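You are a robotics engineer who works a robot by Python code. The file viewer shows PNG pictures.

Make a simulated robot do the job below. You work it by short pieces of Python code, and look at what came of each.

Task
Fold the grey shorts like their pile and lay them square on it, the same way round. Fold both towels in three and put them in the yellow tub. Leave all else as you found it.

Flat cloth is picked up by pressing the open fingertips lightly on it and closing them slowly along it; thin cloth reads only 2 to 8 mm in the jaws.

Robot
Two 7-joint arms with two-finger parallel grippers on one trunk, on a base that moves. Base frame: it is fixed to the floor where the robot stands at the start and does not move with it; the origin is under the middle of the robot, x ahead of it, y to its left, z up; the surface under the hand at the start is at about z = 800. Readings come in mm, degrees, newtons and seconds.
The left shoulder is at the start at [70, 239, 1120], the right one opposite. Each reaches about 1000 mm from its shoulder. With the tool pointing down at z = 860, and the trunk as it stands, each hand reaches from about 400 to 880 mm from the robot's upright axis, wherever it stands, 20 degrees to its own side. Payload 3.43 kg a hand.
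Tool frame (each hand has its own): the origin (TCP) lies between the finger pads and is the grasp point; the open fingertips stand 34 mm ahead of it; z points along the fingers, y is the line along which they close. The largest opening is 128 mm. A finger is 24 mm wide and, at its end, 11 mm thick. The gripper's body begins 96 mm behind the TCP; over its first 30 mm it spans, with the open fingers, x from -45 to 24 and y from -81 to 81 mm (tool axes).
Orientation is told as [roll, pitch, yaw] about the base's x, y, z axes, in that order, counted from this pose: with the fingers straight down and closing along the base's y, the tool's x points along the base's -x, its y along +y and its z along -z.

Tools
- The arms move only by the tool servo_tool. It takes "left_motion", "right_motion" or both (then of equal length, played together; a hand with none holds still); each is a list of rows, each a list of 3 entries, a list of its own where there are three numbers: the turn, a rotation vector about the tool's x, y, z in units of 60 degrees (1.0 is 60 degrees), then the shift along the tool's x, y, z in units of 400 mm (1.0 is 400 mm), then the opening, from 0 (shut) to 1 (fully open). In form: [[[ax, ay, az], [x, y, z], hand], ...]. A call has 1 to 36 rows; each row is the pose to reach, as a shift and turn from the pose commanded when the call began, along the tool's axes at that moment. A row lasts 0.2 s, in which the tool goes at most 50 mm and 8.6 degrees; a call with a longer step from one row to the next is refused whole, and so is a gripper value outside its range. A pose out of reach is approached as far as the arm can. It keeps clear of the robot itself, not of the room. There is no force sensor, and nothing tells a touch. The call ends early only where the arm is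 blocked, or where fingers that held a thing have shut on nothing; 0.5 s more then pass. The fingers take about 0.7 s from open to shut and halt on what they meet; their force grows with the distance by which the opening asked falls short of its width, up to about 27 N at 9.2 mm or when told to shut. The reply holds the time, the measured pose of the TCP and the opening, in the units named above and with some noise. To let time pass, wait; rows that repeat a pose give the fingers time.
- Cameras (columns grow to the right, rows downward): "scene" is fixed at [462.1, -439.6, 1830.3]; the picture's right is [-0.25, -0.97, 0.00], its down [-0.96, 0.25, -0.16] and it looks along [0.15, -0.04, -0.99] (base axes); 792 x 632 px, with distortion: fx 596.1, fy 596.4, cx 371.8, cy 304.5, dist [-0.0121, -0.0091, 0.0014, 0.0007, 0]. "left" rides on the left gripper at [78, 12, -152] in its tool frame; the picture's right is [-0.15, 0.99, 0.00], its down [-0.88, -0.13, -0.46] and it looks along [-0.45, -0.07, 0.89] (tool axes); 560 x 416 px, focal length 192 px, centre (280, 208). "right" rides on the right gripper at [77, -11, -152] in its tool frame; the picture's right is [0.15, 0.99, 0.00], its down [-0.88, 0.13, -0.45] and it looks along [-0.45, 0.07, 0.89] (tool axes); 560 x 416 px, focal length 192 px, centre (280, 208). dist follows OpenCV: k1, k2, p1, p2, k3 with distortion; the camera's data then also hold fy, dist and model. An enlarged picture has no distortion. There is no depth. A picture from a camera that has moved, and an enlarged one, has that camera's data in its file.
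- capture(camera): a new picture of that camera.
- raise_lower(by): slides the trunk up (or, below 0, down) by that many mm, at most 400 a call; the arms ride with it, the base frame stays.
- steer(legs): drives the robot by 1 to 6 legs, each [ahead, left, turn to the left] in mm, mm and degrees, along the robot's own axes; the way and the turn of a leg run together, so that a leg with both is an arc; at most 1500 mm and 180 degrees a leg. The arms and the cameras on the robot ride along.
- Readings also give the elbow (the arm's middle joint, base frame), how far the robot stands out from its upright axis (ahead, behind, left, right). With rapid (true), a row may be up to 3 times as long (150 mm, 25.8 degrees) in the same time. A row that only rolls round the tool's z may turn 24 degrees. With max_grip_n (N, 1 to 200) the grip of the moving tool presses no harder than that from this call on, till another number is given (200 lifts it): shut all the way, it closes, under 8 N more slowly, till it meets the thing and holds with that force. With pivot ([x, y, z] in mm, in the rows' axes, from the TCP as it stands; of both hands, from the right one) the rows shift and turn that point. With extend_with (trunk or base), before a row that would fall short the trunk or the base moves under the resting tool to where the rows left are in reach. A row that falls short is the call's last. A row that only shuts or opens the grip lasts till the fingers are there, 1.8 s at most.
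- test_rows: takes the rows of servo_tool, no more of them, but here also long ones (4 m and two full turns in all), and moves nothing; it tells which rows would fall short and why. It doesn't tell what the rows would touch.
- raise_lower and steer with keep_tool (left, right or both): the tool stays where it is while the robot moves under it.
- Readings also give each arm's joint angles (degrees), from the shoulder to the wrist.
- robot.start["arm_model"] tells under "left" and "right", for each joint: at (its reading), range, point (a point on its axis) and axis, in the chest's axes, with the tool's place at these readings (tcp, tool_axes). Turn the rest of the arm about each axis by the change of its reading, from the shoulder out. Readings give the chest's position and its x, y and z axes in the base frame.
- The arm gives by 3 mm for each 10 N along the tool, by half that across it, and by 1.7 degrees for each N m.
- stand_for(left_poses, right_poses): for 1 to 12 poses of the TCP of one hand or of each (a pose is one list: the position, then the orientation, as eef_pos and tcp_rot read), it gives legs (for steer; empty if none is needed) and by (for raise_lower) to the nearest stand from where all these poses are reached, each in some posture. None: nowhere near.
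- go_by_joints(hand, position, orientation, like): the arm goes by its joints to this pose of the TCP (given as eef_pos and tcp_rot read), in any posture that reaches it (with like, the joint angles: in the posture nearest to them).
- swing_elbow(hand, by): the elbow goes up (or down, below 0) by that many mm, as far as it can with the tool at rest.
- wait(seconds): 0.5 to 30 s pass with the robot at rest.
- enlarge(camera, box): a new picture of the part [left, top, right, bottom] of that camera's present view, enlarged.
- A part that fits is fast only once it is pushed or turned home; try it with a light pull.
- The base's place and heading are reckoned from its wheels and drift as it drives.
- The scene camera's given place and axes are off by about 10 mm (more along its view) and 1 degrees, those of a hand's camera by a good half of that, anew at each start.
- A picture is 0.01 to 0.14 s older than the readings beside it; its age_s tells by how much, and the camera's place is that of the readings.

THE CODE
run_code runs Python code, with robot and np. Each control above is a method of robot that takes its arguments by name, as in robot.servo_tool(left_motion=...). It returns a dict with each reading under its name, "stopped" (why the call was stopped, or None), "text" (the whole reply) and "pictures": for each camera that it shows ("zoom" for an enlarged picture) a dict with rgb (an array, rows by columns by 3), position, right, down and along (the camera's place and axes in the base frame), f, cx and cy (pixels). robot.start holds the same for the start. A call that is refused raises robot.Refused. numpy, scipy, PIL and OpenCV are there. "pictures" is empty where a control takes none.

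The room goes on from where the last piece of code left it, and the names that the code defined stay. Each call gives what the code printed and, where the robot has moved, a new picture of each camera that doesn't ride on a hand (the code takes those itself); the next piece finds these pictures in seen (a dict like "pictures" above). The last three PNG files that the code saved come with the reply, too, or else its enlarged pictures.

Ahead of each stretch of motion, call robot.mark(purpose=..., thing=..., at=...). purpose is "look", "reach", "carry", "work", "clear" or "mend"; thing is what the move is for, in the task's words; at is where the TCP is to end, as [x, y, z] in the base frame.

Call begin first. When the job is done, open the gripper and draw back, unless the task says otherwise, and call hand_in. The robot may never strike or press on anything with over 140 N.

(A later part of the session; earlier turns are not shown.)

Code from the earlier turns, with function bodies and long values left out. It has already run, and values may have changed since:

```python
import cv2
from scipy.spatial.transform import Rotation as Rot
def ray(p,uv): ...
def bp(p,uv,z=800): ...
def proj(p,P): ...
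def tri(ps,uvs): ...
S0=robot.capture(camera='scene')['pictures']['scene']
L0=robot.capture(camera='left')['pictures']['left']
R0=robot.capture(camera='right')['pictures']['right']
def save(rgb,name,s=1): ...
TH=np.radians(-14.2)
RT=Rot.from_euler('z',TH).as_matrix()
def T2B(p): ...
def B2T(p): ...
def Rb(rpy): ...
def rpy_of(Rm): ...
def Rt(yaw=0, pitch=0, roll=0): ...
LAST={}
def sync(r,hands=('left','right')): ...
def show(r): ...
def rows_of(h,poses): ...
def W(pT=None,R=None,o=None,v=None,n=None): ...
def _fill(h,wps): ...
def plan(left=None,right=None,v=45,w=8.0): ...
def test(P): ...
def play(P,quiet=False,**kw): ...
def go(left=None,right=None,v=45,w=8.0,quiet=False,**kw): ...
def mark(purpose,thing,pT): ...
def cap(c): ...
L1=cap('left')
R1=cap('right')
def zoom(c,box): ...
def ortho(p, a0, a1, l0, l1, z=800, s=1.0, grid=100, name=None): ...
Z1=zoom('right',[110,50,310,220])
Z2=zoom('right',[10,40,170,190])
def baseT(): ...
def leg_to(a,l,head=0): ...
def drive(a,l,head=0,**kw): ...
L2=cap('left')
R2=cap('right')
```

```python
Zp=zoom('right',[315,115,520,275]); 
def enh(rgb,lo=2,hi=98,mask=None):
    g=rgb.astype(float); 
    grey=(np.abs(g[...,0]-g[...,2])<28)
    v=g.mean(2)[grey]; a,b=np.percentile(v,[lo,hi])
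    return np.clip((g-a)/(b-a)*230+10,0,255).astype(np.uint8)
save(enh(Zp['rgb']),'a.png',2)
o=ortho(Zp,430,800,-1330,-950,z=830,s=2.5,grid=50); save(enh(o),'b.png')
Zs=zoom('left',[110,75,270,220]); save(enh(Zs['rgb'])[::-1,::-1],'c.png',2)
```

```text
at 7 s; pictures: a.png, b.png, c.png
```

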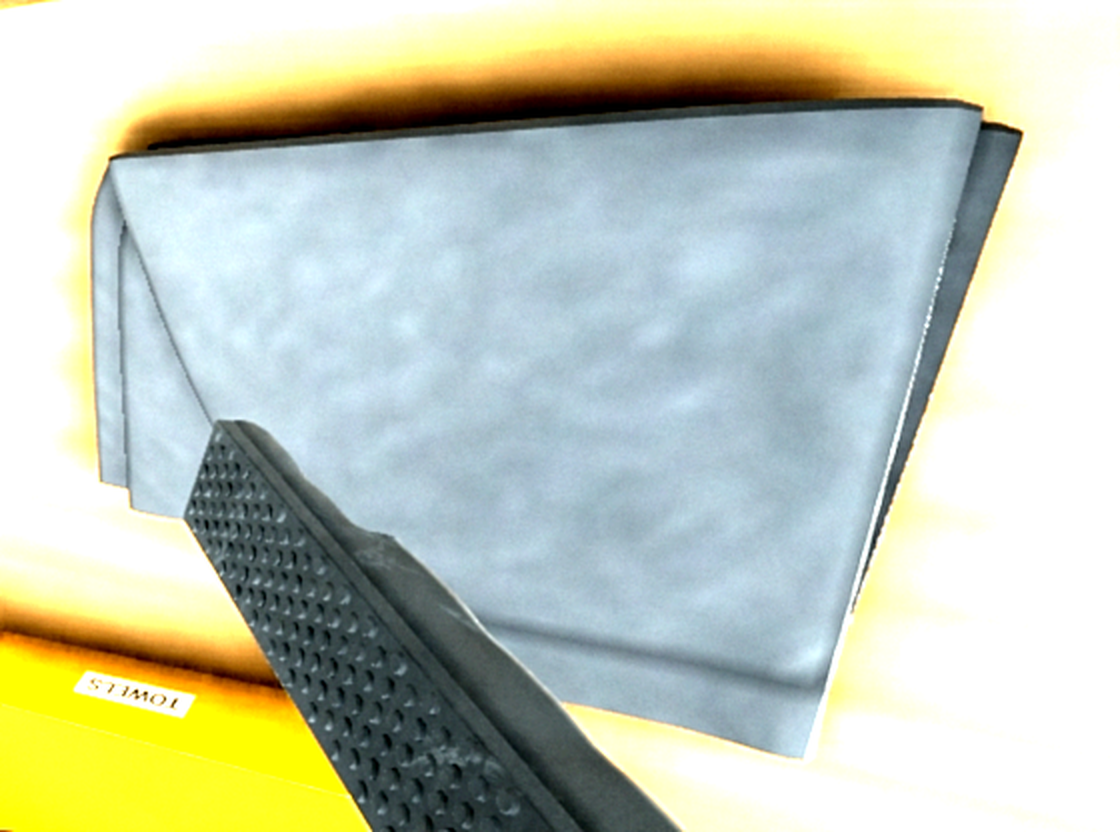

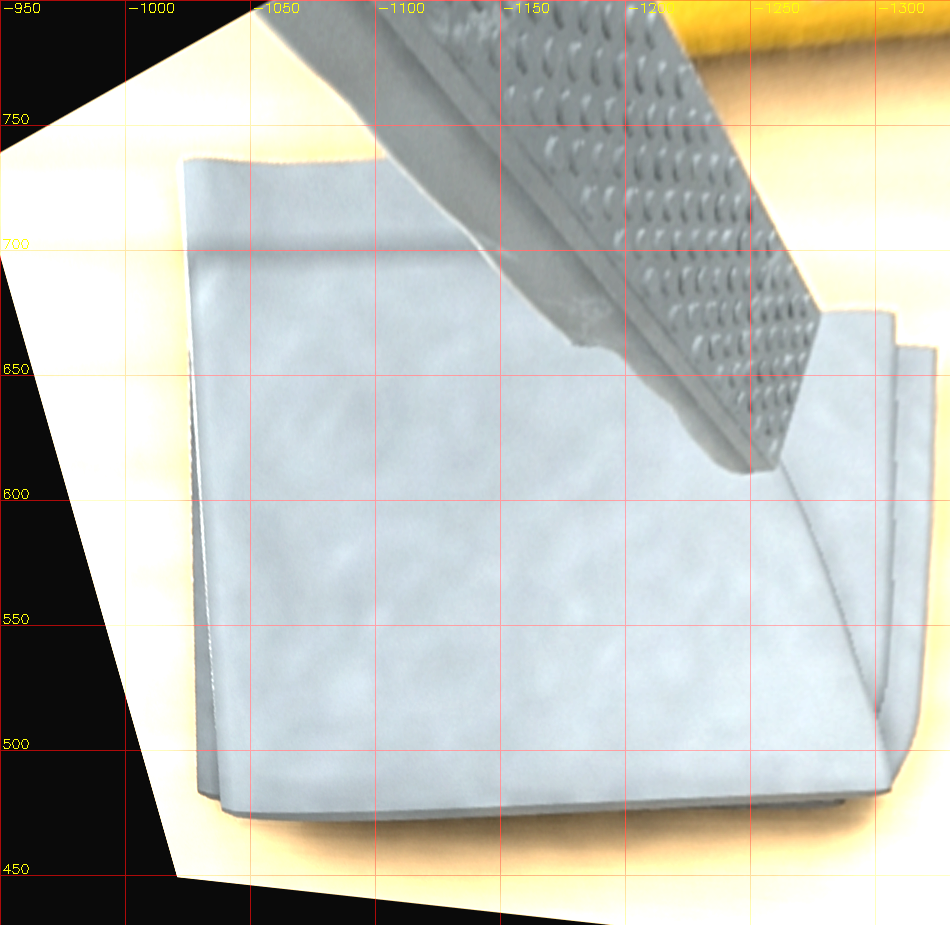

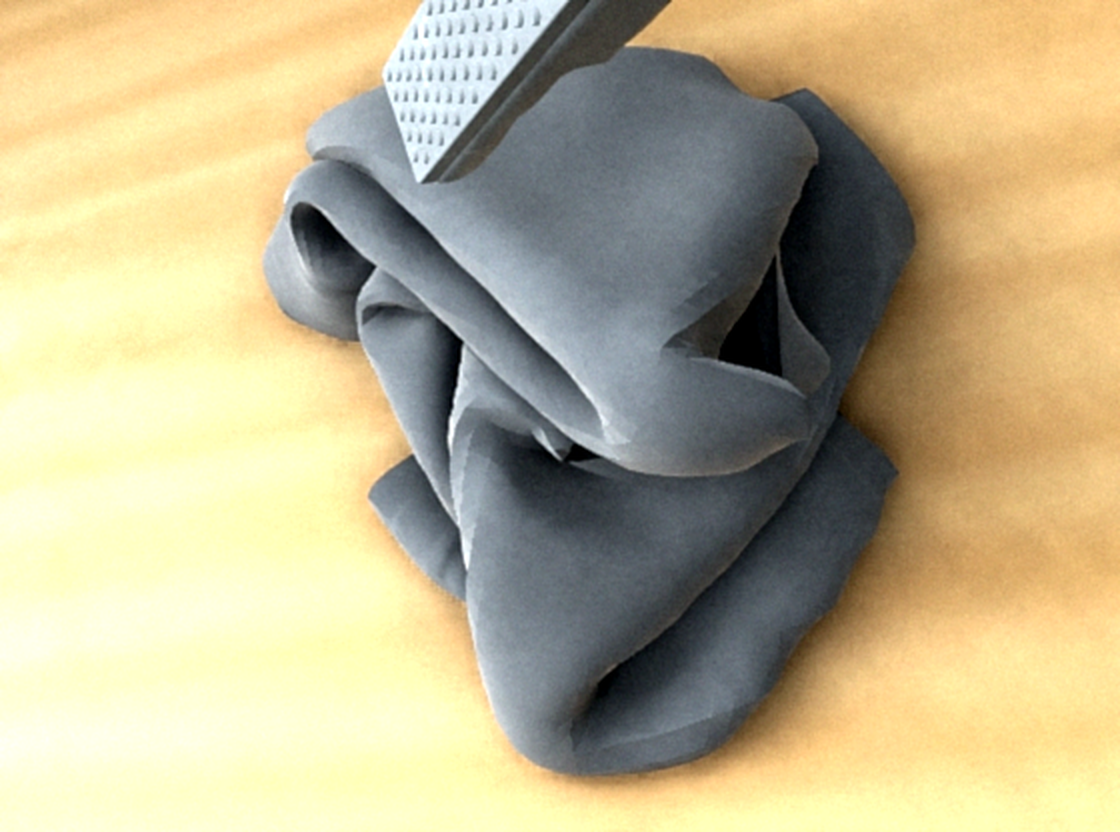

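```python
def enh(rgb,lo=1,hi=99.5):
    g=rgb.astype(float); 
    grey=(g[...,2]>=g[...,0]-6)
    v=g.mean(2)[grey]; a,b=np.percentile(v,[lo,hi])
    return np.clip((g-a)/(b-a)*220+20,0,255).astype(np.uint8)
z=zoom('scene',[545,215,677,320]); save(enh(z['rgb']),'a.png',1.5)
z=zoom('scene',[560,295,692,400]); save(enh(z['rgb']),'b.png',1.5)
z=zoom('left',[120,80,213,150]); save(enh(z['rgb'])[::-1,::-1],'c.png',2)
```

```text
at 7 s; pictures: a.png, b.png, c.png
```

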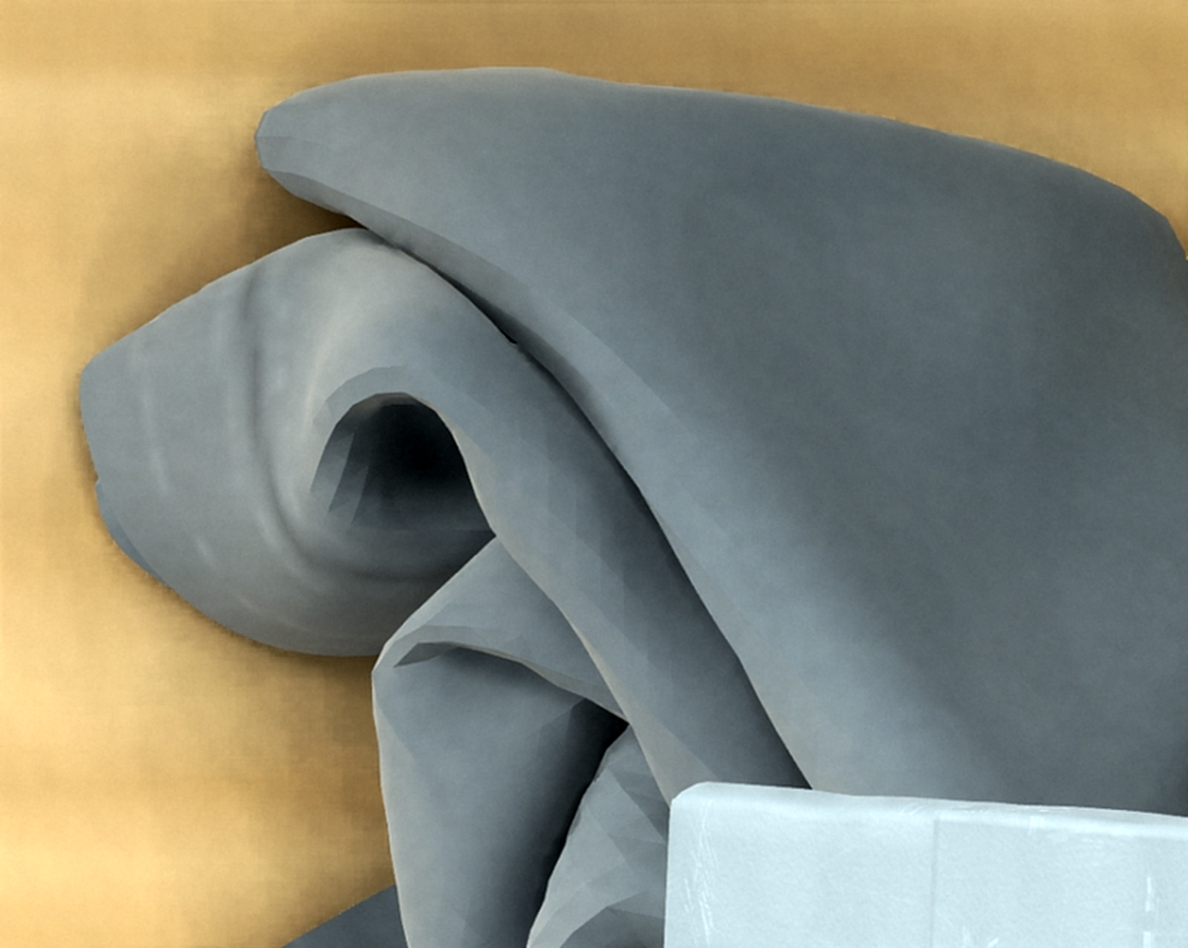

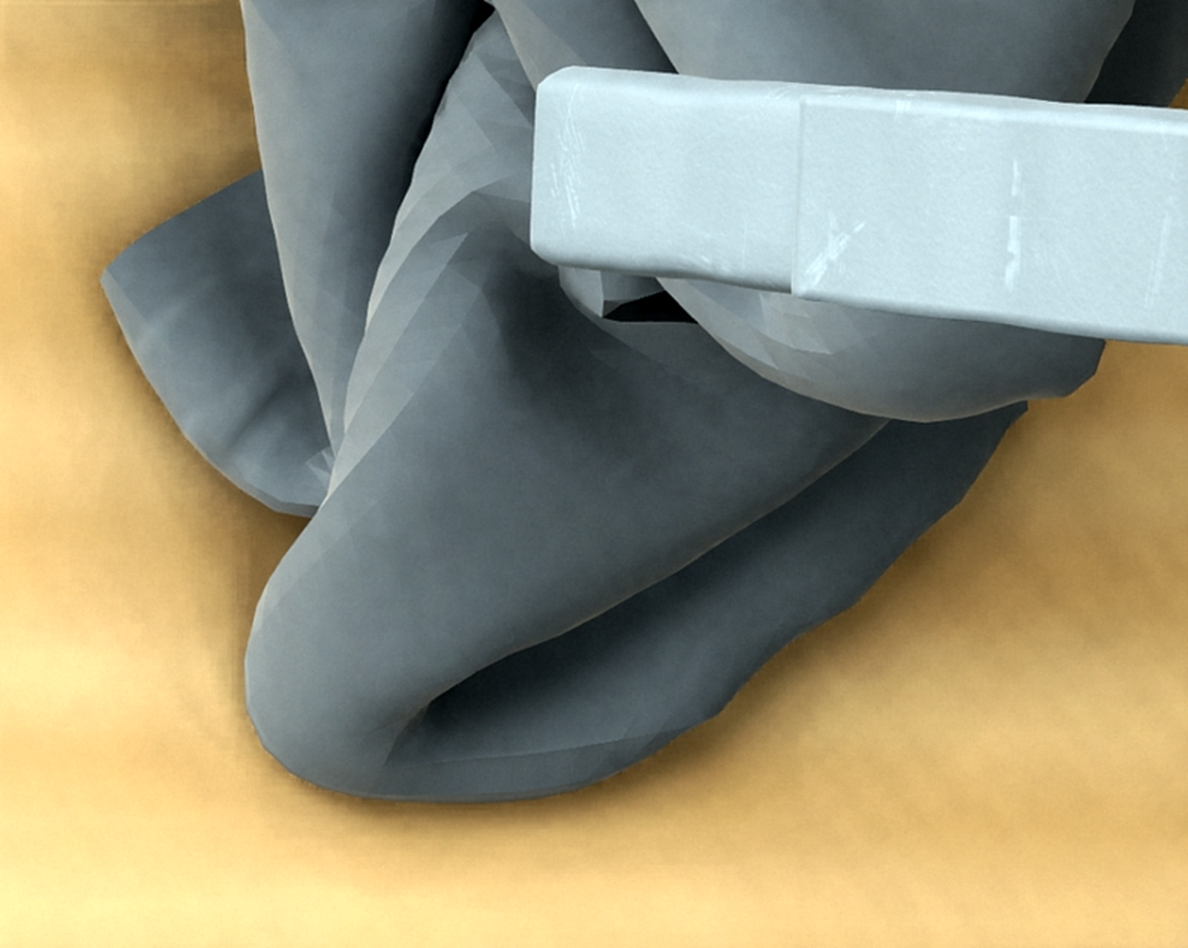

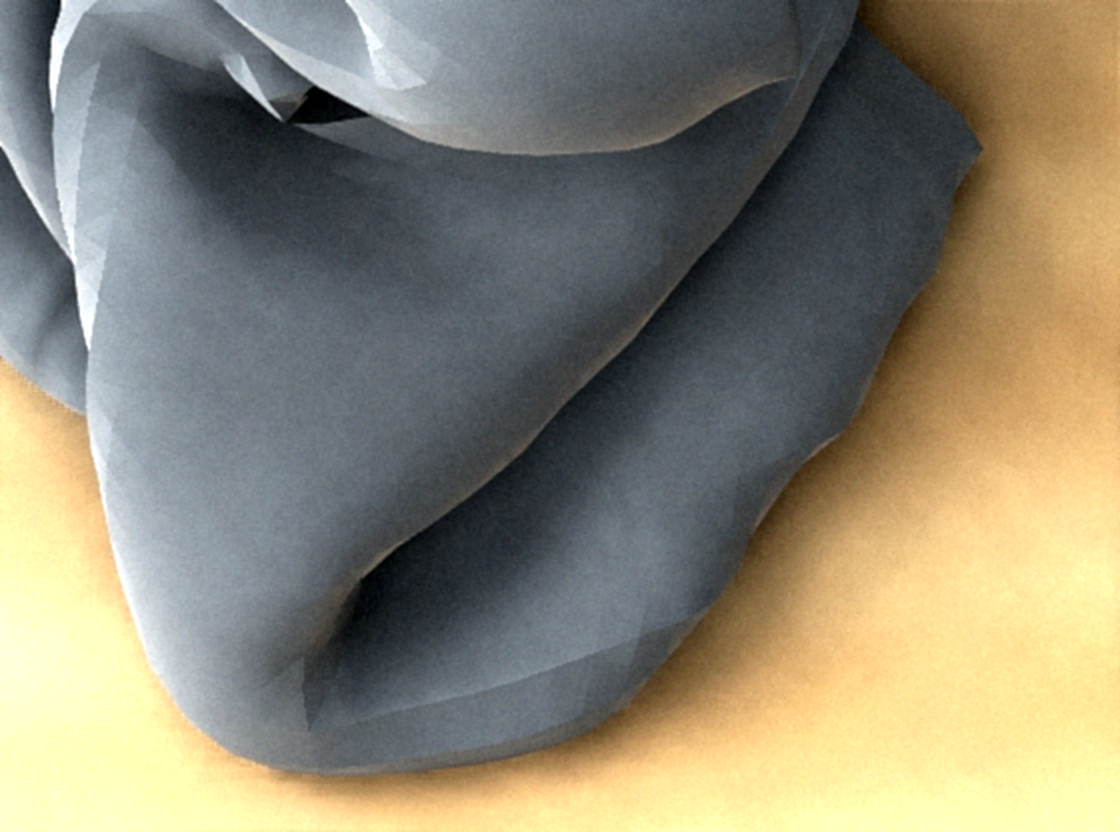

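```python
def crops(items,name,half=14,s=10,cols=6):
    tiles=[]
    for lab,p,uv in items:
        M=np.array([[s,0,-s*(uv[0]-half)],[0,s,-s*(uv[1]-half)]],float)
        t=cv2.warpAffine(p['rgb'],M,(2*half*s,2*half*s),flags=cv2.INTER_CUBIC)
        c=half*s; cv2.drawMarker(t,(c,c),(255,0,0),cv2.MARKER_CROSS,14,1)
        cv2.putText(t,lab,(3,14),0,0.5,(255,255,0),1); tiles.append(t)
    while len(tiles)%cols: tiles.append(np.zeros_like(tiles[0]))
    save(np.vstack([np.hstack(tiles[i:i+cols]) for i in range(0,len(tiles),cols)]),name)
PICS={'S0':S0,'L0':L0,'R0':R0,'L1':L1,'R1':R1,'L2':L2,'R2':R2}
OBS={'S0':{'tabNL':(139,503),'wFL':(173,141.5),'wFR':(406,146),'wNR':(397,297.5),'wNL':(155,292),'tFL':(159.5,323.5),'tFR':(403,312),'tNR':(405,477),'tNL':(152,488)},
'L0':{'tFR':(39.5,146),'tFL':(248,153.5),'wNL':(252,179),'wNR':(52,159.5),'wFR':(90,259)},
'R0':{'tabNL':(506,214),'tFR':(263,262),'tNL':(490,220),'tNR':(309,156)},
'L1':{'tFL':(149,154.5),'wNL':(160.5,177.5)},
'R1':{'tNR':(426,63.5),'tFR':(379,200),'wNR':(378.5,210),'wFR':(351,270),'tabNR':(116,56.5),'pFL':(210.5,154),'pNR':(146.5,76)},
'L2':{'tFR':(322.5,119.5),'wNR':(325.5,128),'wFR':(317,203.5),'tFL':(424,91),'wNL':(419,107),'pFL':(26,206)},
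'R2':{'tabNR':(247.5,127.5),'pFL':(465,260),'pNR':(332,146)}}
def refine(p,uv,w=4):
    g=cv2.cvtColor(p['rgb'],cv2.COLOR_RGB2LAB).astype(np.float32)
    g=g[...,2]*2+g[...,0]*0.3
    c=cv2.cornerSubPix(g,np.array([[uv]],np.float32),(w,w),(-1,-1),(3,50,0.01))[0,0]
    return tuple(c) if np.linalg.norm(c-uv)<2.5 else uv
items=[]
for k in OBS:
    for n in OBS[k]:
        OBS[k][n]=refine(PICS[k],OBS[k][n]); items.append((k+n,PICS[k],OBS[k][n]))
crops(items,'a.png',half=10,s=10,cols=8)
def toolpts(r,h,pts): return np.array(r[h+'_eef_pos'])+np.array(pts)@Rb(r[h+'_tcp_rot']).T
tips=[[sx*12,sy*64,34] for sy in(-1,1) for sx in(1,-1)]
for h,p,nm in(('left',L2,'b.png'),('right',R2,'c.png')):
    z=zoom(h,[190,150,380,240]); im=z['rgb'].copy()
    im=cv2.resize(im,None,fx=2,fy=2,interpolation=cv2.INTER_CUBIC)
    uv=proj(z,toolpts(LAST,h,tips)); print(h,uv*2, z['f'],z['cx'],z['cy'])
    for u in uv*2: cv2.drawMarker(im,(int(u[0]),int(u[1])),(255,0,0),cv2.MARKER_CROSS,10,1)
    save(im,nm); globals()['ZF'+h]=z
```

```text
left [[161.4 399.5]
 [199.3 517.8]
 [893.8 296. ]
 [894.2 424.9]] 567.5 265.3 246.3
right [[165.7 286.4]
 [165.5 415.8]
 [899.3 390.3]
 [861.4 509.3]] 567.5 265.3 246.3
at 7 s; pictures: a.png, b.png, c.png
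```

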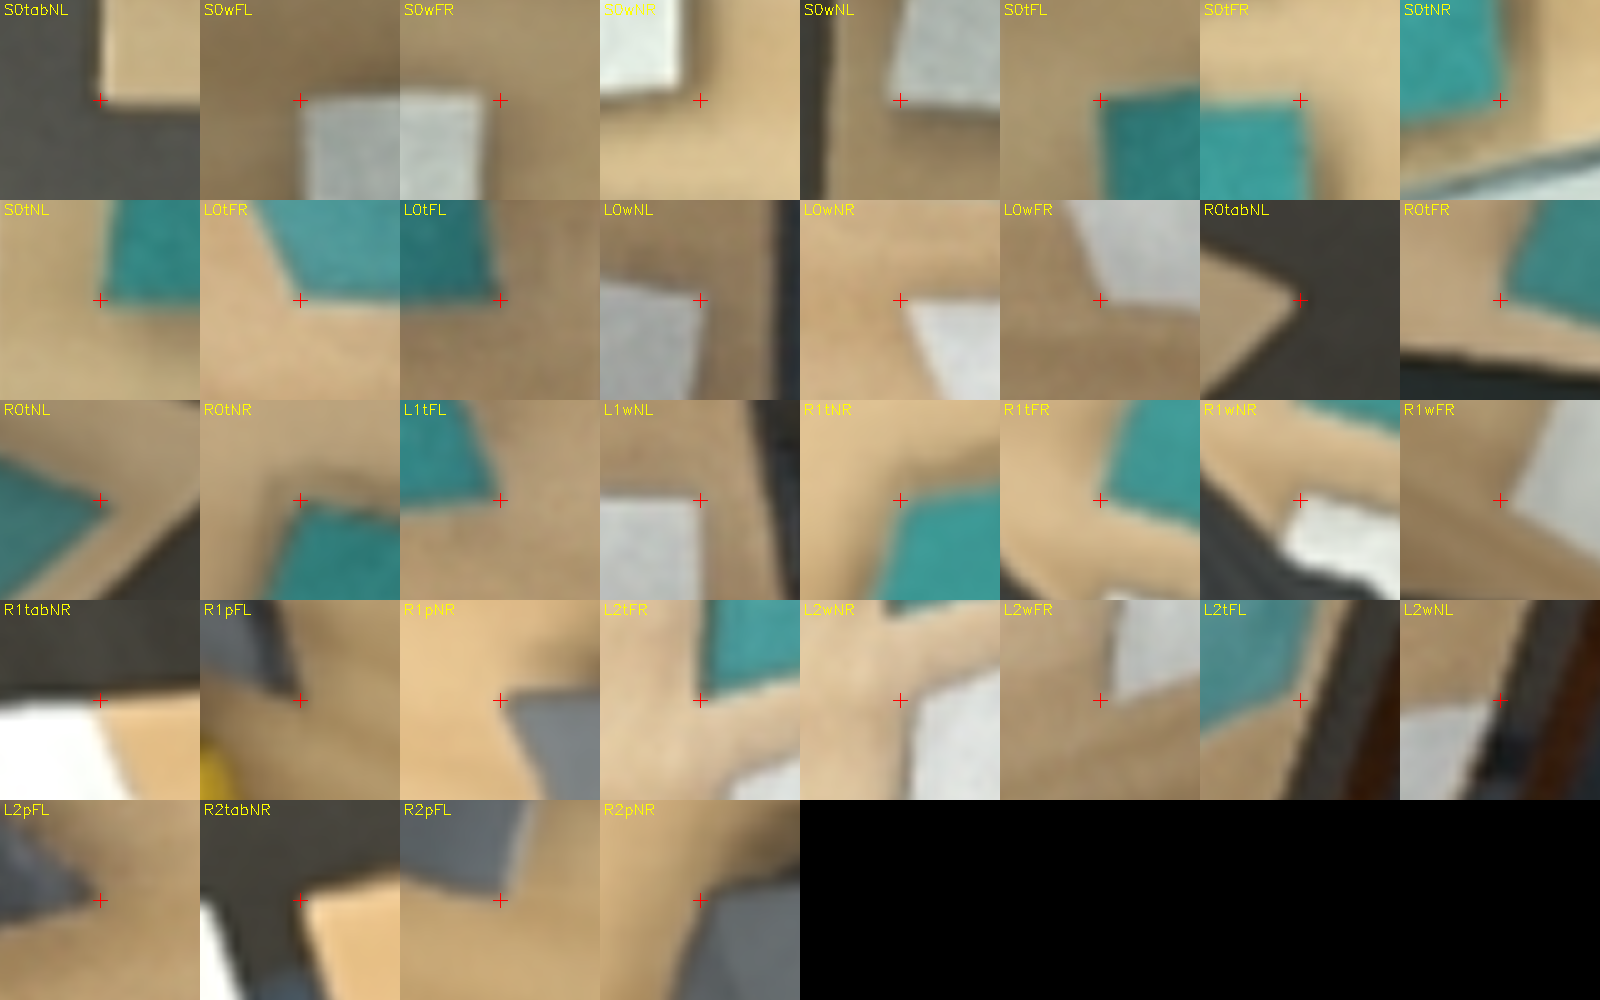

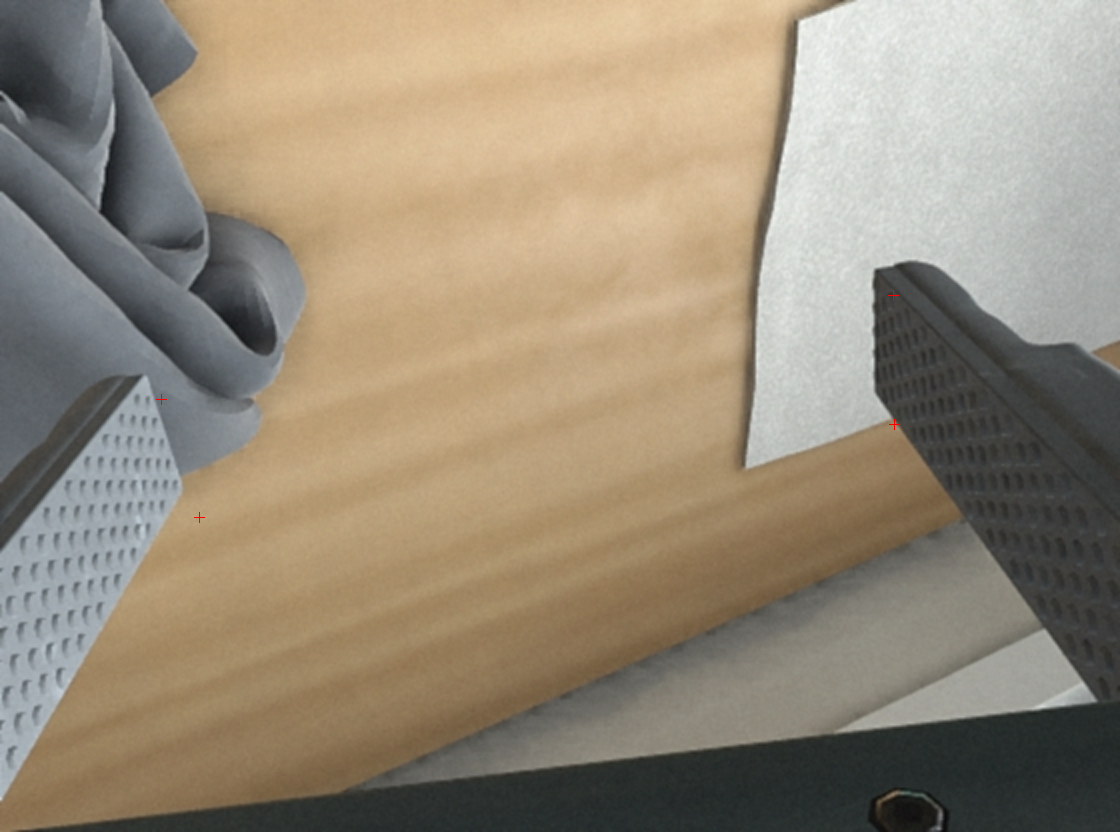

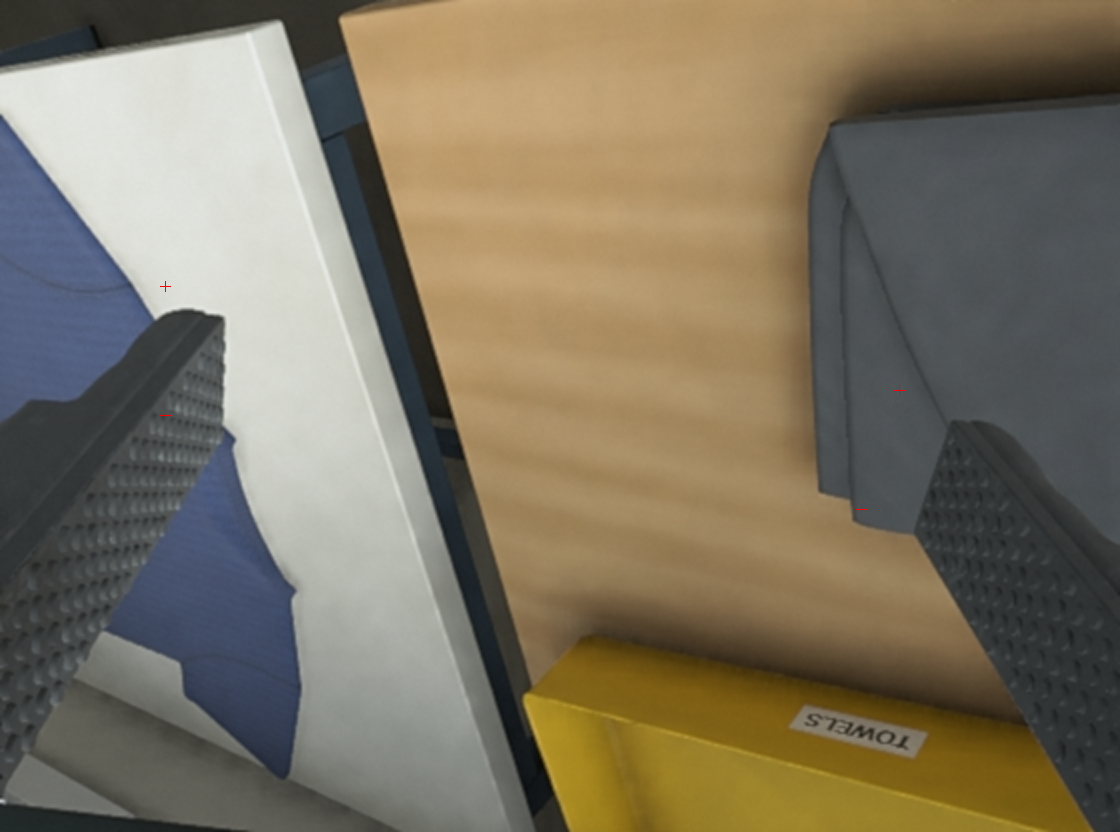

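```python
from scipy.optimize import least_squares
def adj(k,n,d): OBS[k][n]=(OBS[k][n][0]+d[0],OBS[k][n][1]+d[1])
adj('S0','wFR',(-1.6,-0.8));adj('S0','wNR',(-2.1,-1.1));adj('S0','wNL',(-1.2,0));adj('S0','wFL',(0.3,-0.3));adj('S0','tFR',(0.4,0.3));adj('S0','tNR',(0.5,0.3));adj('S0','tNL',(0,0.7));adj('S0','tabNL',(0,0.5))
adj('R0','tNL',(2,1));adj('L0','wFR',(0.8,0.3));adj('L0','wNR',(0.4,0));adj('R1','wFR',(0.8,1));adj('R1','wNR',(0,-1));adj('R1','tabNR',(-0.7,0.4));adj('R1','pNR',(0,-0.8));adj('R1','tNR',(0,0.6))
adj('L2','wNR',(1.6,0));adj('L2','wFR',(1.4,0.5));adj('L2','tFR',(0.5,0));adj('L2','tFL',(-0.5,-0.5));adj('L2','wNL',(-0.5,0.3));adj('L1','wNL',(0,-0.4));adj('R2','pFL',(0.8,0));adj('R2','pNR',(0.3,-0.8))
MOUNT={}
for h,p in(('left',L2),('right',R2)):
    Rm=Rb(LAST[h+'_tcp_rot']); MOUNT[h]=Rm.T@np.array([p['right'],p['down'],p['along']]).T
def corr(p,x,base=None):
    # x: rotation (deg) and shift (mm) in the camera's own axes
    C=np.array([p['right'],p['down'],p['along']]).T
    U,_,Vt=np.linalg.svd(C);C=U@Vt
    pos=np.array(p['position'])+C@x[3:6]; C=C@Rot.from_rotvec(x[:3],degrees=True).as_matrix()
    if base is not None:
        Rz=Rot.from_euler('z',base[2],degrees=True).as_matrix(); c=base[3]
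        pos=Rz@(pos-c)+c+[base[0],base[1],0]; C=Rz@C
    q=dict(p);q.update(position=pos,right=C[:,0],down=C[:,1],along=C[:,2]);return q
FT={'left':np.array([(146,376),(182,490),(875,270),(875,392)])/2,'right':np.array([(224,317),(224,430),(952,421),(917,532)])/2}
tips11=[[sx*11.3,sy*64,34] for sy in(-1,1) for sx in(1,-1)]
FTP={h:toolpts(LAST,h,tips11) for h in FT}
ZF={'left':ZFleft,'right':ZFright}
names=sorted({n for k in OBS for n in OBS[k] if sum(n in OBS[j] for j in OBS)>1})
X0=[]
for n in names:
    k=[j for j in OBS if n in OBS[j]][0]; X0.append(bp(PICS[k],OBS[k][n],805)[0])
bc=np.r_[LAST['robot x, y, heading'][:2],0]
r1={'right_eef_pos':T2B([518.6,-399.3,1151.5]),'right_tcp_rot':rpy_of(Rt(0,-15,-35))}
SF=[(toolpts(robot.start,'left',[[0,-73,34]])[0],(109.5,302.5),False),(toolpts(r1,'right',[[0,-73,34]])[0],(527.5,439),False),(toolpts(LAST,'left',[[0,73,34]])[0],(619.4,313),True)]
def res(x):
    cs,cl,cr,b=x[:6],x[6:12],x[12:18],x[18:21];zt=x[21];X=x[22:].reshape(-1,3);r=[]
    for k in OBS:
        q=corr(PICS[k],{'S':cs,'L':cl,'R':cr}[k[0]],[*b,bc] if k[1]=='2' else None)
        for n in OBS[k]:
            if n in names: r+=list((proj(q,X[names.index(n)])[0]-np.array(OBS[k][n])-0.5)/(0.5 if n[0]!='p' else 1.5))
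    for h,c in(('left',cl),('right',cr)): r+=list(((proj(corr(ZF[h],c),FTP[h])-FT[h])/1.5).ravel())
    for P_,uv,moved in SF:
        if moved: P_=Rot.from_euler('z',b[2],degrees=True).apply(P_-bc)+bc+[b[0],b[1],0]
        r+=list((proj(corr(S0,cs),P_)[0]-uv)/2.0)
    r+=list(cs[:3]/1)+list(cs[3:]/10)+list(cl[:3]/.7)+list(cl[3:]/6)+list(cr[:3]/.7)+list(cr[3:]/6)+[b[0]/15,b[1]/15,b[2]/1,(zt-800)/10]
    for n,P_ in zip(names,X):
        if n[:3]=='tab': r.append((P_[2]-zt)/1)
        elif n[0] in'tw': r.append((P_[2]-zt-4)/1.5)
    return np.array(r)
sol=least_squares(res,np.r_[np.zeros(21),800,np.ravel(X0)],loss='soft_l1')
x=sol.x;np.set_printoptions(precision=2)
print('scene',x[:6],'\nleft',x[6:12],'\nright',x[12:18],'\nbase',x[18:21],'zt',x[21]);print(res(x))
cov=np.linalg.inv(sol.jac.T@sol.jac);print(np.sqrt(np.diag(cov))[:22])
np.set_printoptions(precision=1)
for n,P_ in zip(names,x[22:].reshape(-1,3)):print(n,B2T(P_))
```

```text
scene [-0.72 -0.52 -1.28  2.26 -2.71 11.31] 
left [-0.1   0.05  0.18  2.88  4.69 -0.91] 
right [ 0.54 -0.52 -0.1  -7.94 -2.43 -1.24] 
base [-6.37 -5.71  0.09] zt 798.6918152380836
[ 0.14  0.23 -0.24  0.34  0.74 -0.09 -0.06 -0.08 -0.03 -0.23 -0.45  0.28  0.31 -0.44 -0.22  0.03  0.04 -0.12 -0.21  0.37  1.25 -0.2  -0.05  0.01
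  0.08  0.02  0.06  0.46 -1.27 -0.39 -0.29 -0.22 -0.06 -0.29 -0.04 -0.32 -1.2   0.44  0.41 -0.03  0.04  0.29  1.34  0.44  0.15  0.02 -0.51  0.11
  0.04  0.4  -0.05  0.19  0.23  0.36 -0.1  -0.22 -0.85  1.05  0.42 -0.35  0.07 -0.14 -0.09  0.28  0.2   0.02  0.24 -0.44  0.01 -0.12  0.17  0.11
  0.4  -0.52 -0.5   0.05  0.07  0.11  0.81 -0.06 -0.24  2.2  -0.01 -0.51 -0.87 -0.56  0.03 -0.36 -0.36  0.08  0.1   0.04 -0.72 -0.52 -1.28  0.23
 -0.27  1.13 -0.15  0.07  0.26  0.48  0.78 -0.15  0.77 -0.74 -0.14 -1.32 -0.41 -0.21 -0.42 -0.38  0.09 -0.13 -0.41  0.06  0.41  0.27 -0.24 -0.14
  0.35 -0.11 -0.01]
[0.28 0.3  0.14 5.26 4.37 2.68 0.28 0.12 0.12 0.57 1.03 0.81 0.24 0.14 0.12 0.65 0.92 0.81 2.05 2.52 0.16 1.4 ]
pFL [  744.7 -1034.1   806.4]
pNR [  473.7 -1326.5   825.3]
tFL [673.4  60.1 802.1]
tFR [ 700.2 -361.1  802.8]
tNL [396.3  53.2 803.3]
tNR [ 424.2 -368.7  803.1]
tabNL [372.4  73.8 798.5]
tabNR [  414.7 -1624.6   798.6]
wFR [1002.3 -363.8  803.2]
wNL [727.   71.8 802.5]
wNR [ 724.2 -351.1  802.7]
at 7 s; pictures: none, as the robot has not moved
```

```python
CAL={'scene':x[:6].copy(),'left':x[6:12].copy(),'right':x[12:18].copy()}
BOFF=[-x[18],-x[19],-x[20],bc]   # world -> told frame
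ZT=799.
def fix(p,c,old=False): return corr(p,CAL[c],BOFF if (c=='scene' or old) else None)
def cap(c): return fix(robot.capture(camera=c)['pictures'][c],c)
def zoom(c,box): return fix(robot.enlarge(camera=c,box=[int(b) for b in box])['pictures']['zoom'],c)
zs=zoom('scene',[540,215,672,370]); zl=zoom('left',[170,100,263,205])
def gridsave(p,name,s=2,e=True,step=50):
    im=enh(p['rgb']) if e else p['rgb']
    im=cv2.resize(im,None,fx=s,fy=s,interpolation=cv2.INTER_CUBIC)
    for u in range(0,p['rgb'].shape[1],step):
        for v in range(0,p['rgb'].shape[0],step):
            cv2.circle(im,(int(u*s),int(v*s)),1,(255,0,0),-1)
        cv2.putText(im,str(u),(int(u*s),12),0,0.4,(255,0,0),1)
    for v in range(0,p['rgb'].shape[0],step): cv2.putText(im,str(v),(0,int(v*s)),0,0.4,(255,0,0),1)
    save(im,name)
gridsave(zs,'a.png',1.5);gridsave(zl,'b.png',2)
Z1c=fix(Z1,'right',True);gridsave(Z1c,'c.png',2)
```

```text
at 7 s; pictures: a.png, b.png, c.png
```

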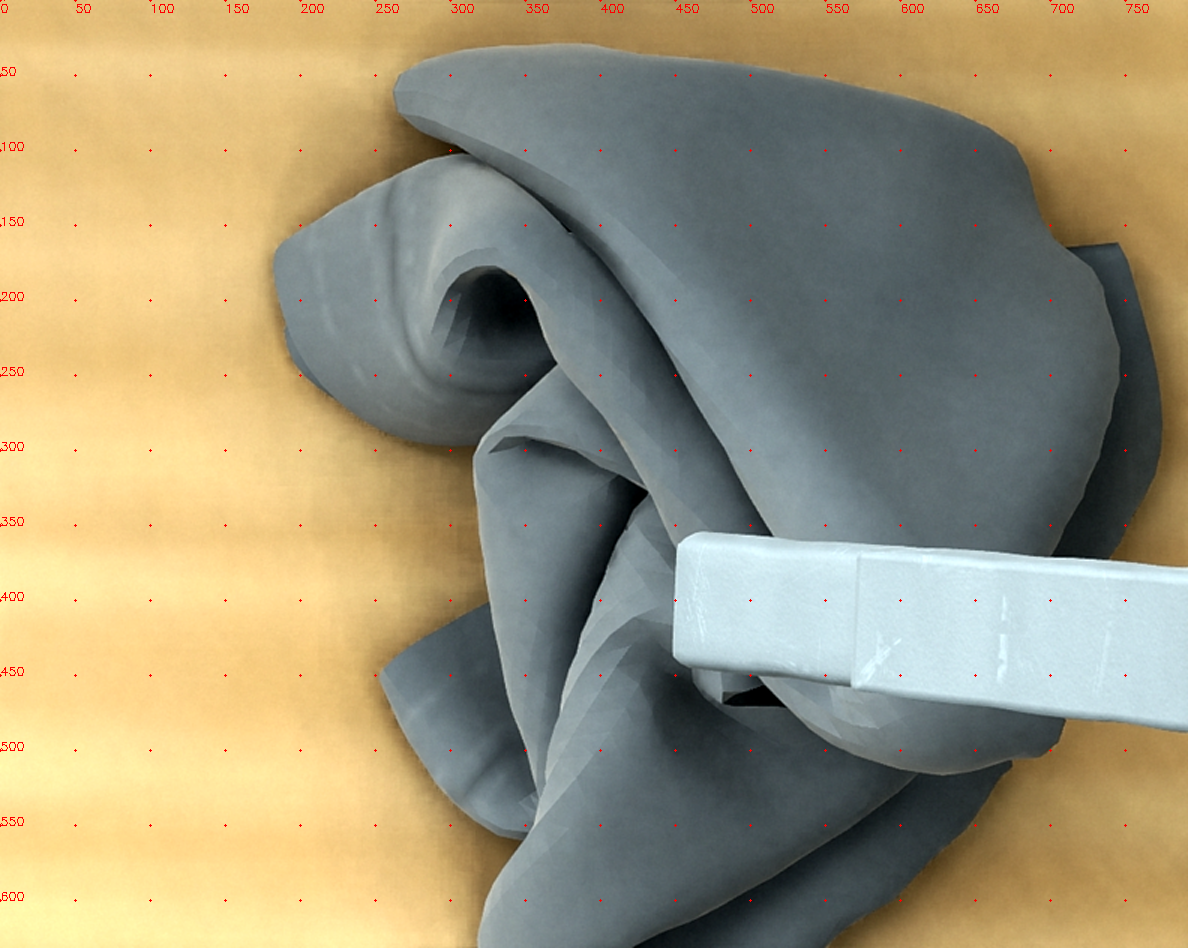

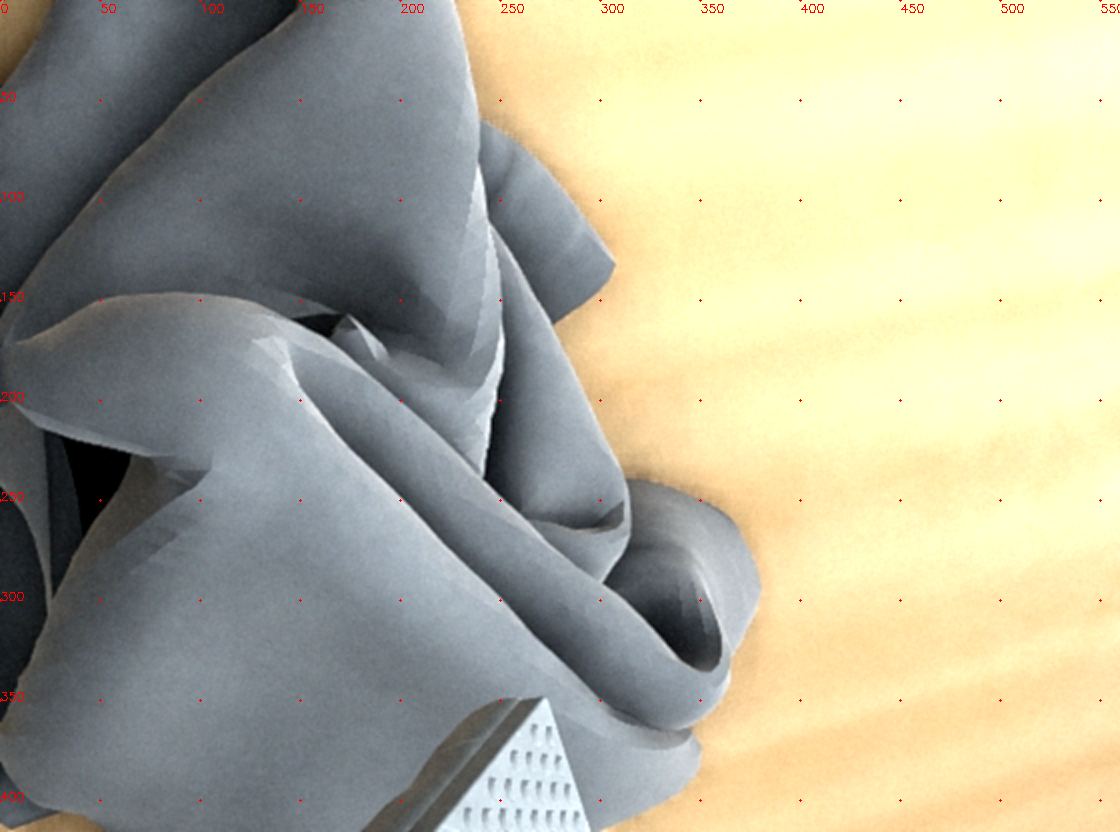

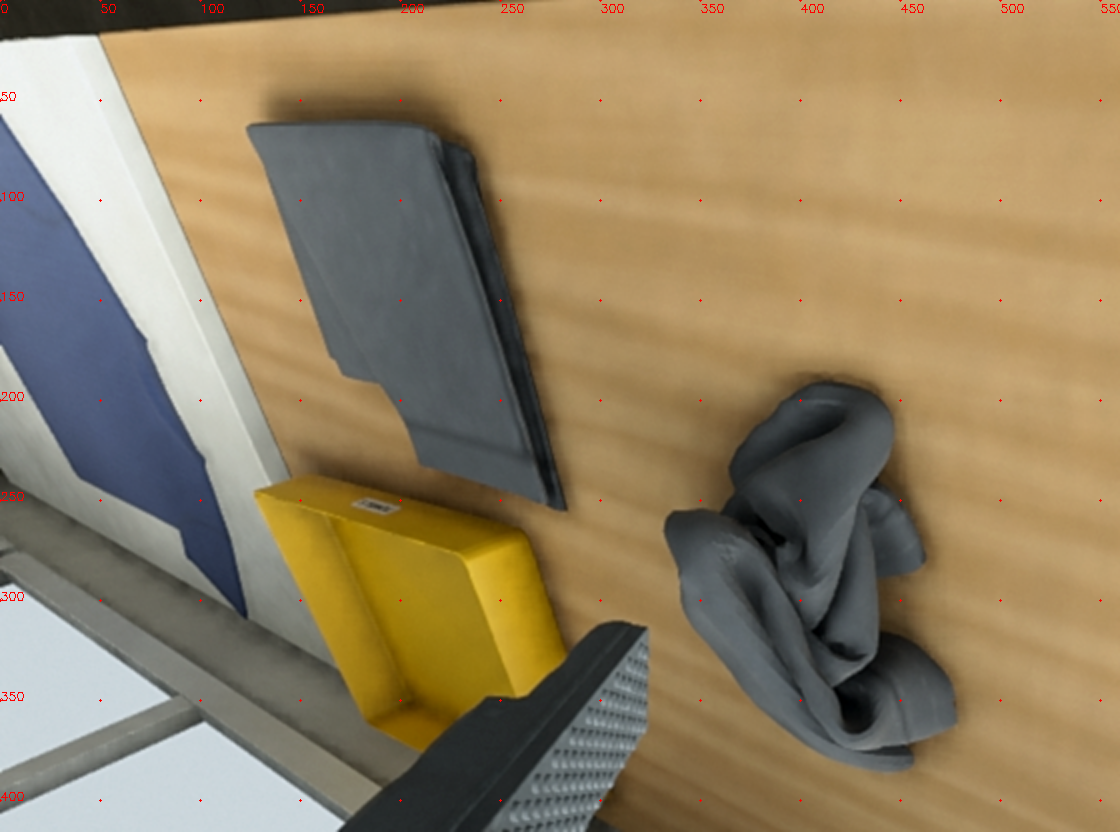

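```python
def T3(ps,uvs,lab=''):
    X,e=tri(ps,[np.array(u,float) for u in uvs]); print(lab,B2T(X),e); return B2T(X)
T3([zs,zl,Z1c],[(252,450),(307,132),(462,282)],'B corner')
T3([zs,zl,Z1c],[(184,166),(381,297),(478,361)],'A corner')
T3([zs,zl,Z1c],[(263,58),(351,374),(457,381)],'far tip')
T3([zs,zl,Z1c],[(326,301),(311,251),(433,329)],'fold tip')
T3([zs,zl,Z1c],[(330,177),(353,334),(426,366)],'cone top')
T3([zs,Z1c],[(262,125),(453,370)],'A band line')
T3([zs,Z1c],[(310,530),(448,254)],'B band line')
T3([zs,zl],[(484,468),(174,158)],'mid')
T3([zs,zl],[(745,162),(-2,412)],'right corner')
for uv in [(252,450),(325,402),(310,530),(350,558),(184,166),(195,240),(250,283),(315,297),(300,103)]: print(uv,B2T(bp(zs,uv,808)[0]))
```

```text
B corner [ 686.2 -640.5  810.6] [array([ 1. , -0.2]), array([-0.3, -1. ]), array([0.2, 0.4])]
A corner [ 806.5 -617.1  802.5] [array([-1.1,  6.2]), array([-1.5,  2.5]), array([0.5, 1.1])]
far tip [ 854.2 -650.5  808.3] [array([-1.3,  3.6]), array([-1.6,  0.8]), array([0.2, 1. ])]
fold tip [ 742.3 -659.9  848.9] [array([1. , 1.4]), array([1.3, 2.3]), array([ 0.3, -0.7])]
cone top [ 786.5 -653.   875.2] [array([-1. ,  4.1]), array([-1.2,  1.8]), array([0.3, 0.7])]
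A band line [ 821.9 -646.1  822.8] [array([3.1, 1.6]), array([0.8, 0.6])]
B band line [ 653.2 -662.7  810.9] [array([-0.7, -0.5]), array([-0.2, -0.2])]
mid [ 673.7 -714.9  860.7] [array([-0.8,  1.9]), array([-0. ,  1.8])]
right corner [ 814.7 -858.7  798.3] [array([-2.7,  2. ]), array([-1.1,  2. ])]
(252, 450) [ 686.4 -641.   808. ]
(325, 402) [ 707.2 -672.3  808. ]
(310, 530) [ 653.2 -664.   808. ]
(350, 558) [ 641.8 -680.2  808. ]
(184, 166) [ 807.9 -616.   808. ]
(195, 240) [ 775.8 -619.8  808. ]
(250, 283) [ 757.6 -642.5  808. ]
(315, 297) [ 752.  -669.7  808. ]
(300, 103) [ 836.3 -666.4  808. ]
at 7 s; pictures: none, as the robot has not moved
```

```python
mark('reach','the grey shorts',[735,-665,1150])
r=drive(115,-693.5,0)
P=plan(left=[W([620,-450,1080],Rt(-25,-5,10)),W([610,-440,980],Rt(-55,0,0),o=0.55)],
       right=[W([700,-900,1080],Rt(40,-5,-15)),W([790,-632,930],Rt(90,0,0),o=0.55)])
test(P)
```

```text
t=8.8 stopped=None
 left: T[ 737.9 -660.8 1151.4] rotT[ 25.  -12.1   0.1] open 127.9 elbowT[ 527.4 -461.7 1378. ] q[128.3, 2.6, -110.3, 77.8, 110.5, -101.8, 67.2]
 right: T[  522.2 -1204.8  1151.5] rotT[-35.  -15.  -13.8] open 127.9 elbowT[  225.7 -1234.4  1424. ] q[-0.9, 134.2, 12.8, 127.6, 100.2, -92.5, 59.6]
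 base T[ 116.5 -696. ] head 0.2 chest z 1120.1 trunk [-601.0, 339.0]
17 rows: right hand would fall short: row 11, 12, 13, 14, 15, 16, 17 (row 11: joint 1, 2 at its end (1 is at the shoulder); short by 22.0 mm and 3.0 degrees; the last pose is in reach with the trunk moved by 100.0 mm; with extend_with the robot looks for a place from which the rows are in reach)
at 9 s; pictures: scene
```

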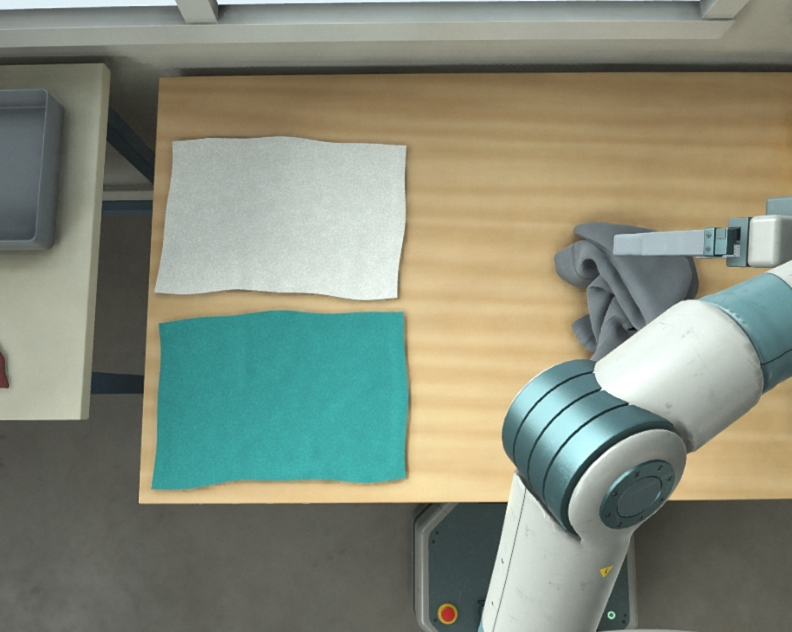

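```python
AM=robot.start['arm_model']
def fk(h,q,full=False):
    m=AM[h];Rm=np.eye(3);t=np.zeros(3);pts=[]
    for i in range(7):
        ax=np.array(m['axis'][i]);ax=ax/np.linalg.norm(ax);pt=np.array(m['point'][i])
        pts.append(Rm@pt+t)
        Ri=Rot.from_rotvec(ax*np.radians(q[i]-m['at'][i])).as_matrix()
        t=t+Rm@(pt-Ri@pt);Rm=Rm@Ri
    p=Rm@np.array(m['tcp'])+t;Ro=Rm@np.array(m['tool_axes']).T
    return (p,Ro,pts) if full else (p,Ro)
def chest(): return np.array(LAST['chest position']),np.array(LAST['chest axes']).T
def ik(h,pT,Rm,q0,ch=None,wq=0.02,elbow=None):
    c,C=ch or chest(); p=C.T@(T2B(pT)-c);Rr=C.T@Rm; lo,hi=np.array(AM[h]['range']).T
    def f(q):
        a,b=fk(h,q); return np.r_[a-p,Rot.from_matrix(b.T@Rr).as_rotvec(degrees=True)*3,(q-q0)*wq]
    s=least_squares(f,np.clip(q0,lo+3,hi-3),bounds=(lo+2,hi-2))
    return s.x,np.linalg.norm(f(s.x)[:6]),B2T(c+C@fk(h,s.x,True)[2][3])
c,C=chest()
for h in('left','right'):
    p,Ro=fk(h,LAST[h+'_joint angles']);print(B2T(c+C@p),rpy_of(RT.T@C@Ro))
for q0 in ([105,20,-90,65,100,-98,60],[105,20,90,65,-100,-98,-60],[105,20,90,65,80,98,60],[105,20,-90,65,-80,98,0],[70,30,-60,65,100,-80,0],[70,30,60,65,-100,-80,0]):
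    print(ik('right',[790,-632,930],Rt(90),np.array(q0,float)))
print(ik('left',[610,-440,980],Rt(-55),np.array(LAST['left_joint angles'])))
```

```text
[ 734.5 -658.4 1153.5] [ 24.9 -12.3   0.2]
[  518.3 -1202.6  1153.7] [-35.1 -15.2 -13.7]
(array([ 94.7,   3.2, -90.9,  66.9,  94.6, -91.3, -25.9]), np.float64(0.016171773213756766), array([ 613.9, -920.5, 1155.8]))
(array([  94.3,  -21. ,  145. ,    4. , -132.5, -105.9,  -69.3]), np.float64(70.52736731493425), array([ 592.4, -793.1, 1124.7]))
(array([ 94.3, -21. , 145. ,   4. ,  47.5, 105.9, 110.7]), np.float64(70.51015061125887), array([ 592.4, -793.1, 1124.7]))
(array([ 101.3,    2.4, -103.1,   66.9,  -74.5,   83.1,  152.6]), np.float64(0.030020072969050588), array([ 608.2, -915.3, 1197.9]))
(array([ 88.9,   2.8, -80. ,  66.9,  85.1, -98.7, -25.9]), np.float64(0.007810200835985953), array([ 615.3, -917.5, 1118. ]))
(array([  77.8,   -1.4,  -58.5,   66.9,   64.6, -113. ,  -29.9]), np.float64(0.046063612211621224), array([ 607.2, -890.6, 1047.3]))
(array([ 116.2,   50.2, -107.9,  121.5,  105.6,  -83.8,   12.4]), np.float64(0.012895189462247617), array([ 452.2, -142.1, 1243.4]))
at 9 s; pictures: none, as the robot has not moved
```

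```python
mark('reach','the grey shorts',[610,-450,980])
go(left=[W([610,-450,980],Rt(-55,0,0),o=0.5)],quiet=True)
def joints(h,pT,Rm,like=None):
    kw=dict(like=[float(a) for a in like]) if like is not None else {}
    r=robot.go_by_joints(hand=h,position=[float(a) for a in T2B(pT)],orientation=[float(a) for a in rpy_of(Rm)],**kw)
    sync(r,[h]);show(r);return r
mark('reach','the grey shorts',[790,-640,1000])
joints('right',[790,-640,1000],Rt(90),[105,4,-102,70,103,-90,-26])
L3=cap('left');R3=cap('right');save(L3['rgb'],'a.png',2);save(R3['rgb'],'b.png',2)
```

```text
t=18.5 stopped=None
 left: T[ 610.3 -448.2  979.1] rotT[ -0.1  -0.1 -55. ] open 64.0 elbowT[ 457.8 -146.2 1242. ] q[115.6, 49.5, -106.4, 122.5, 105.5, -84.2, 14.4]
 right: T[ 790.2 -639.7 1000.2] rotT[ 0.2 -0.2 90.1] open 127.9 elbowT[ 602.7 -926.5 1229. ] q[105.2, 3.9, -97.4, 67.0, 106.5, -90.0, -27.5]
 base T[ 116.5 -696. ] head 0.2 chest z 1119.9 trunk [-601.0, 339.0]
at 18 s; pictures: scene, a.png, b.png
```

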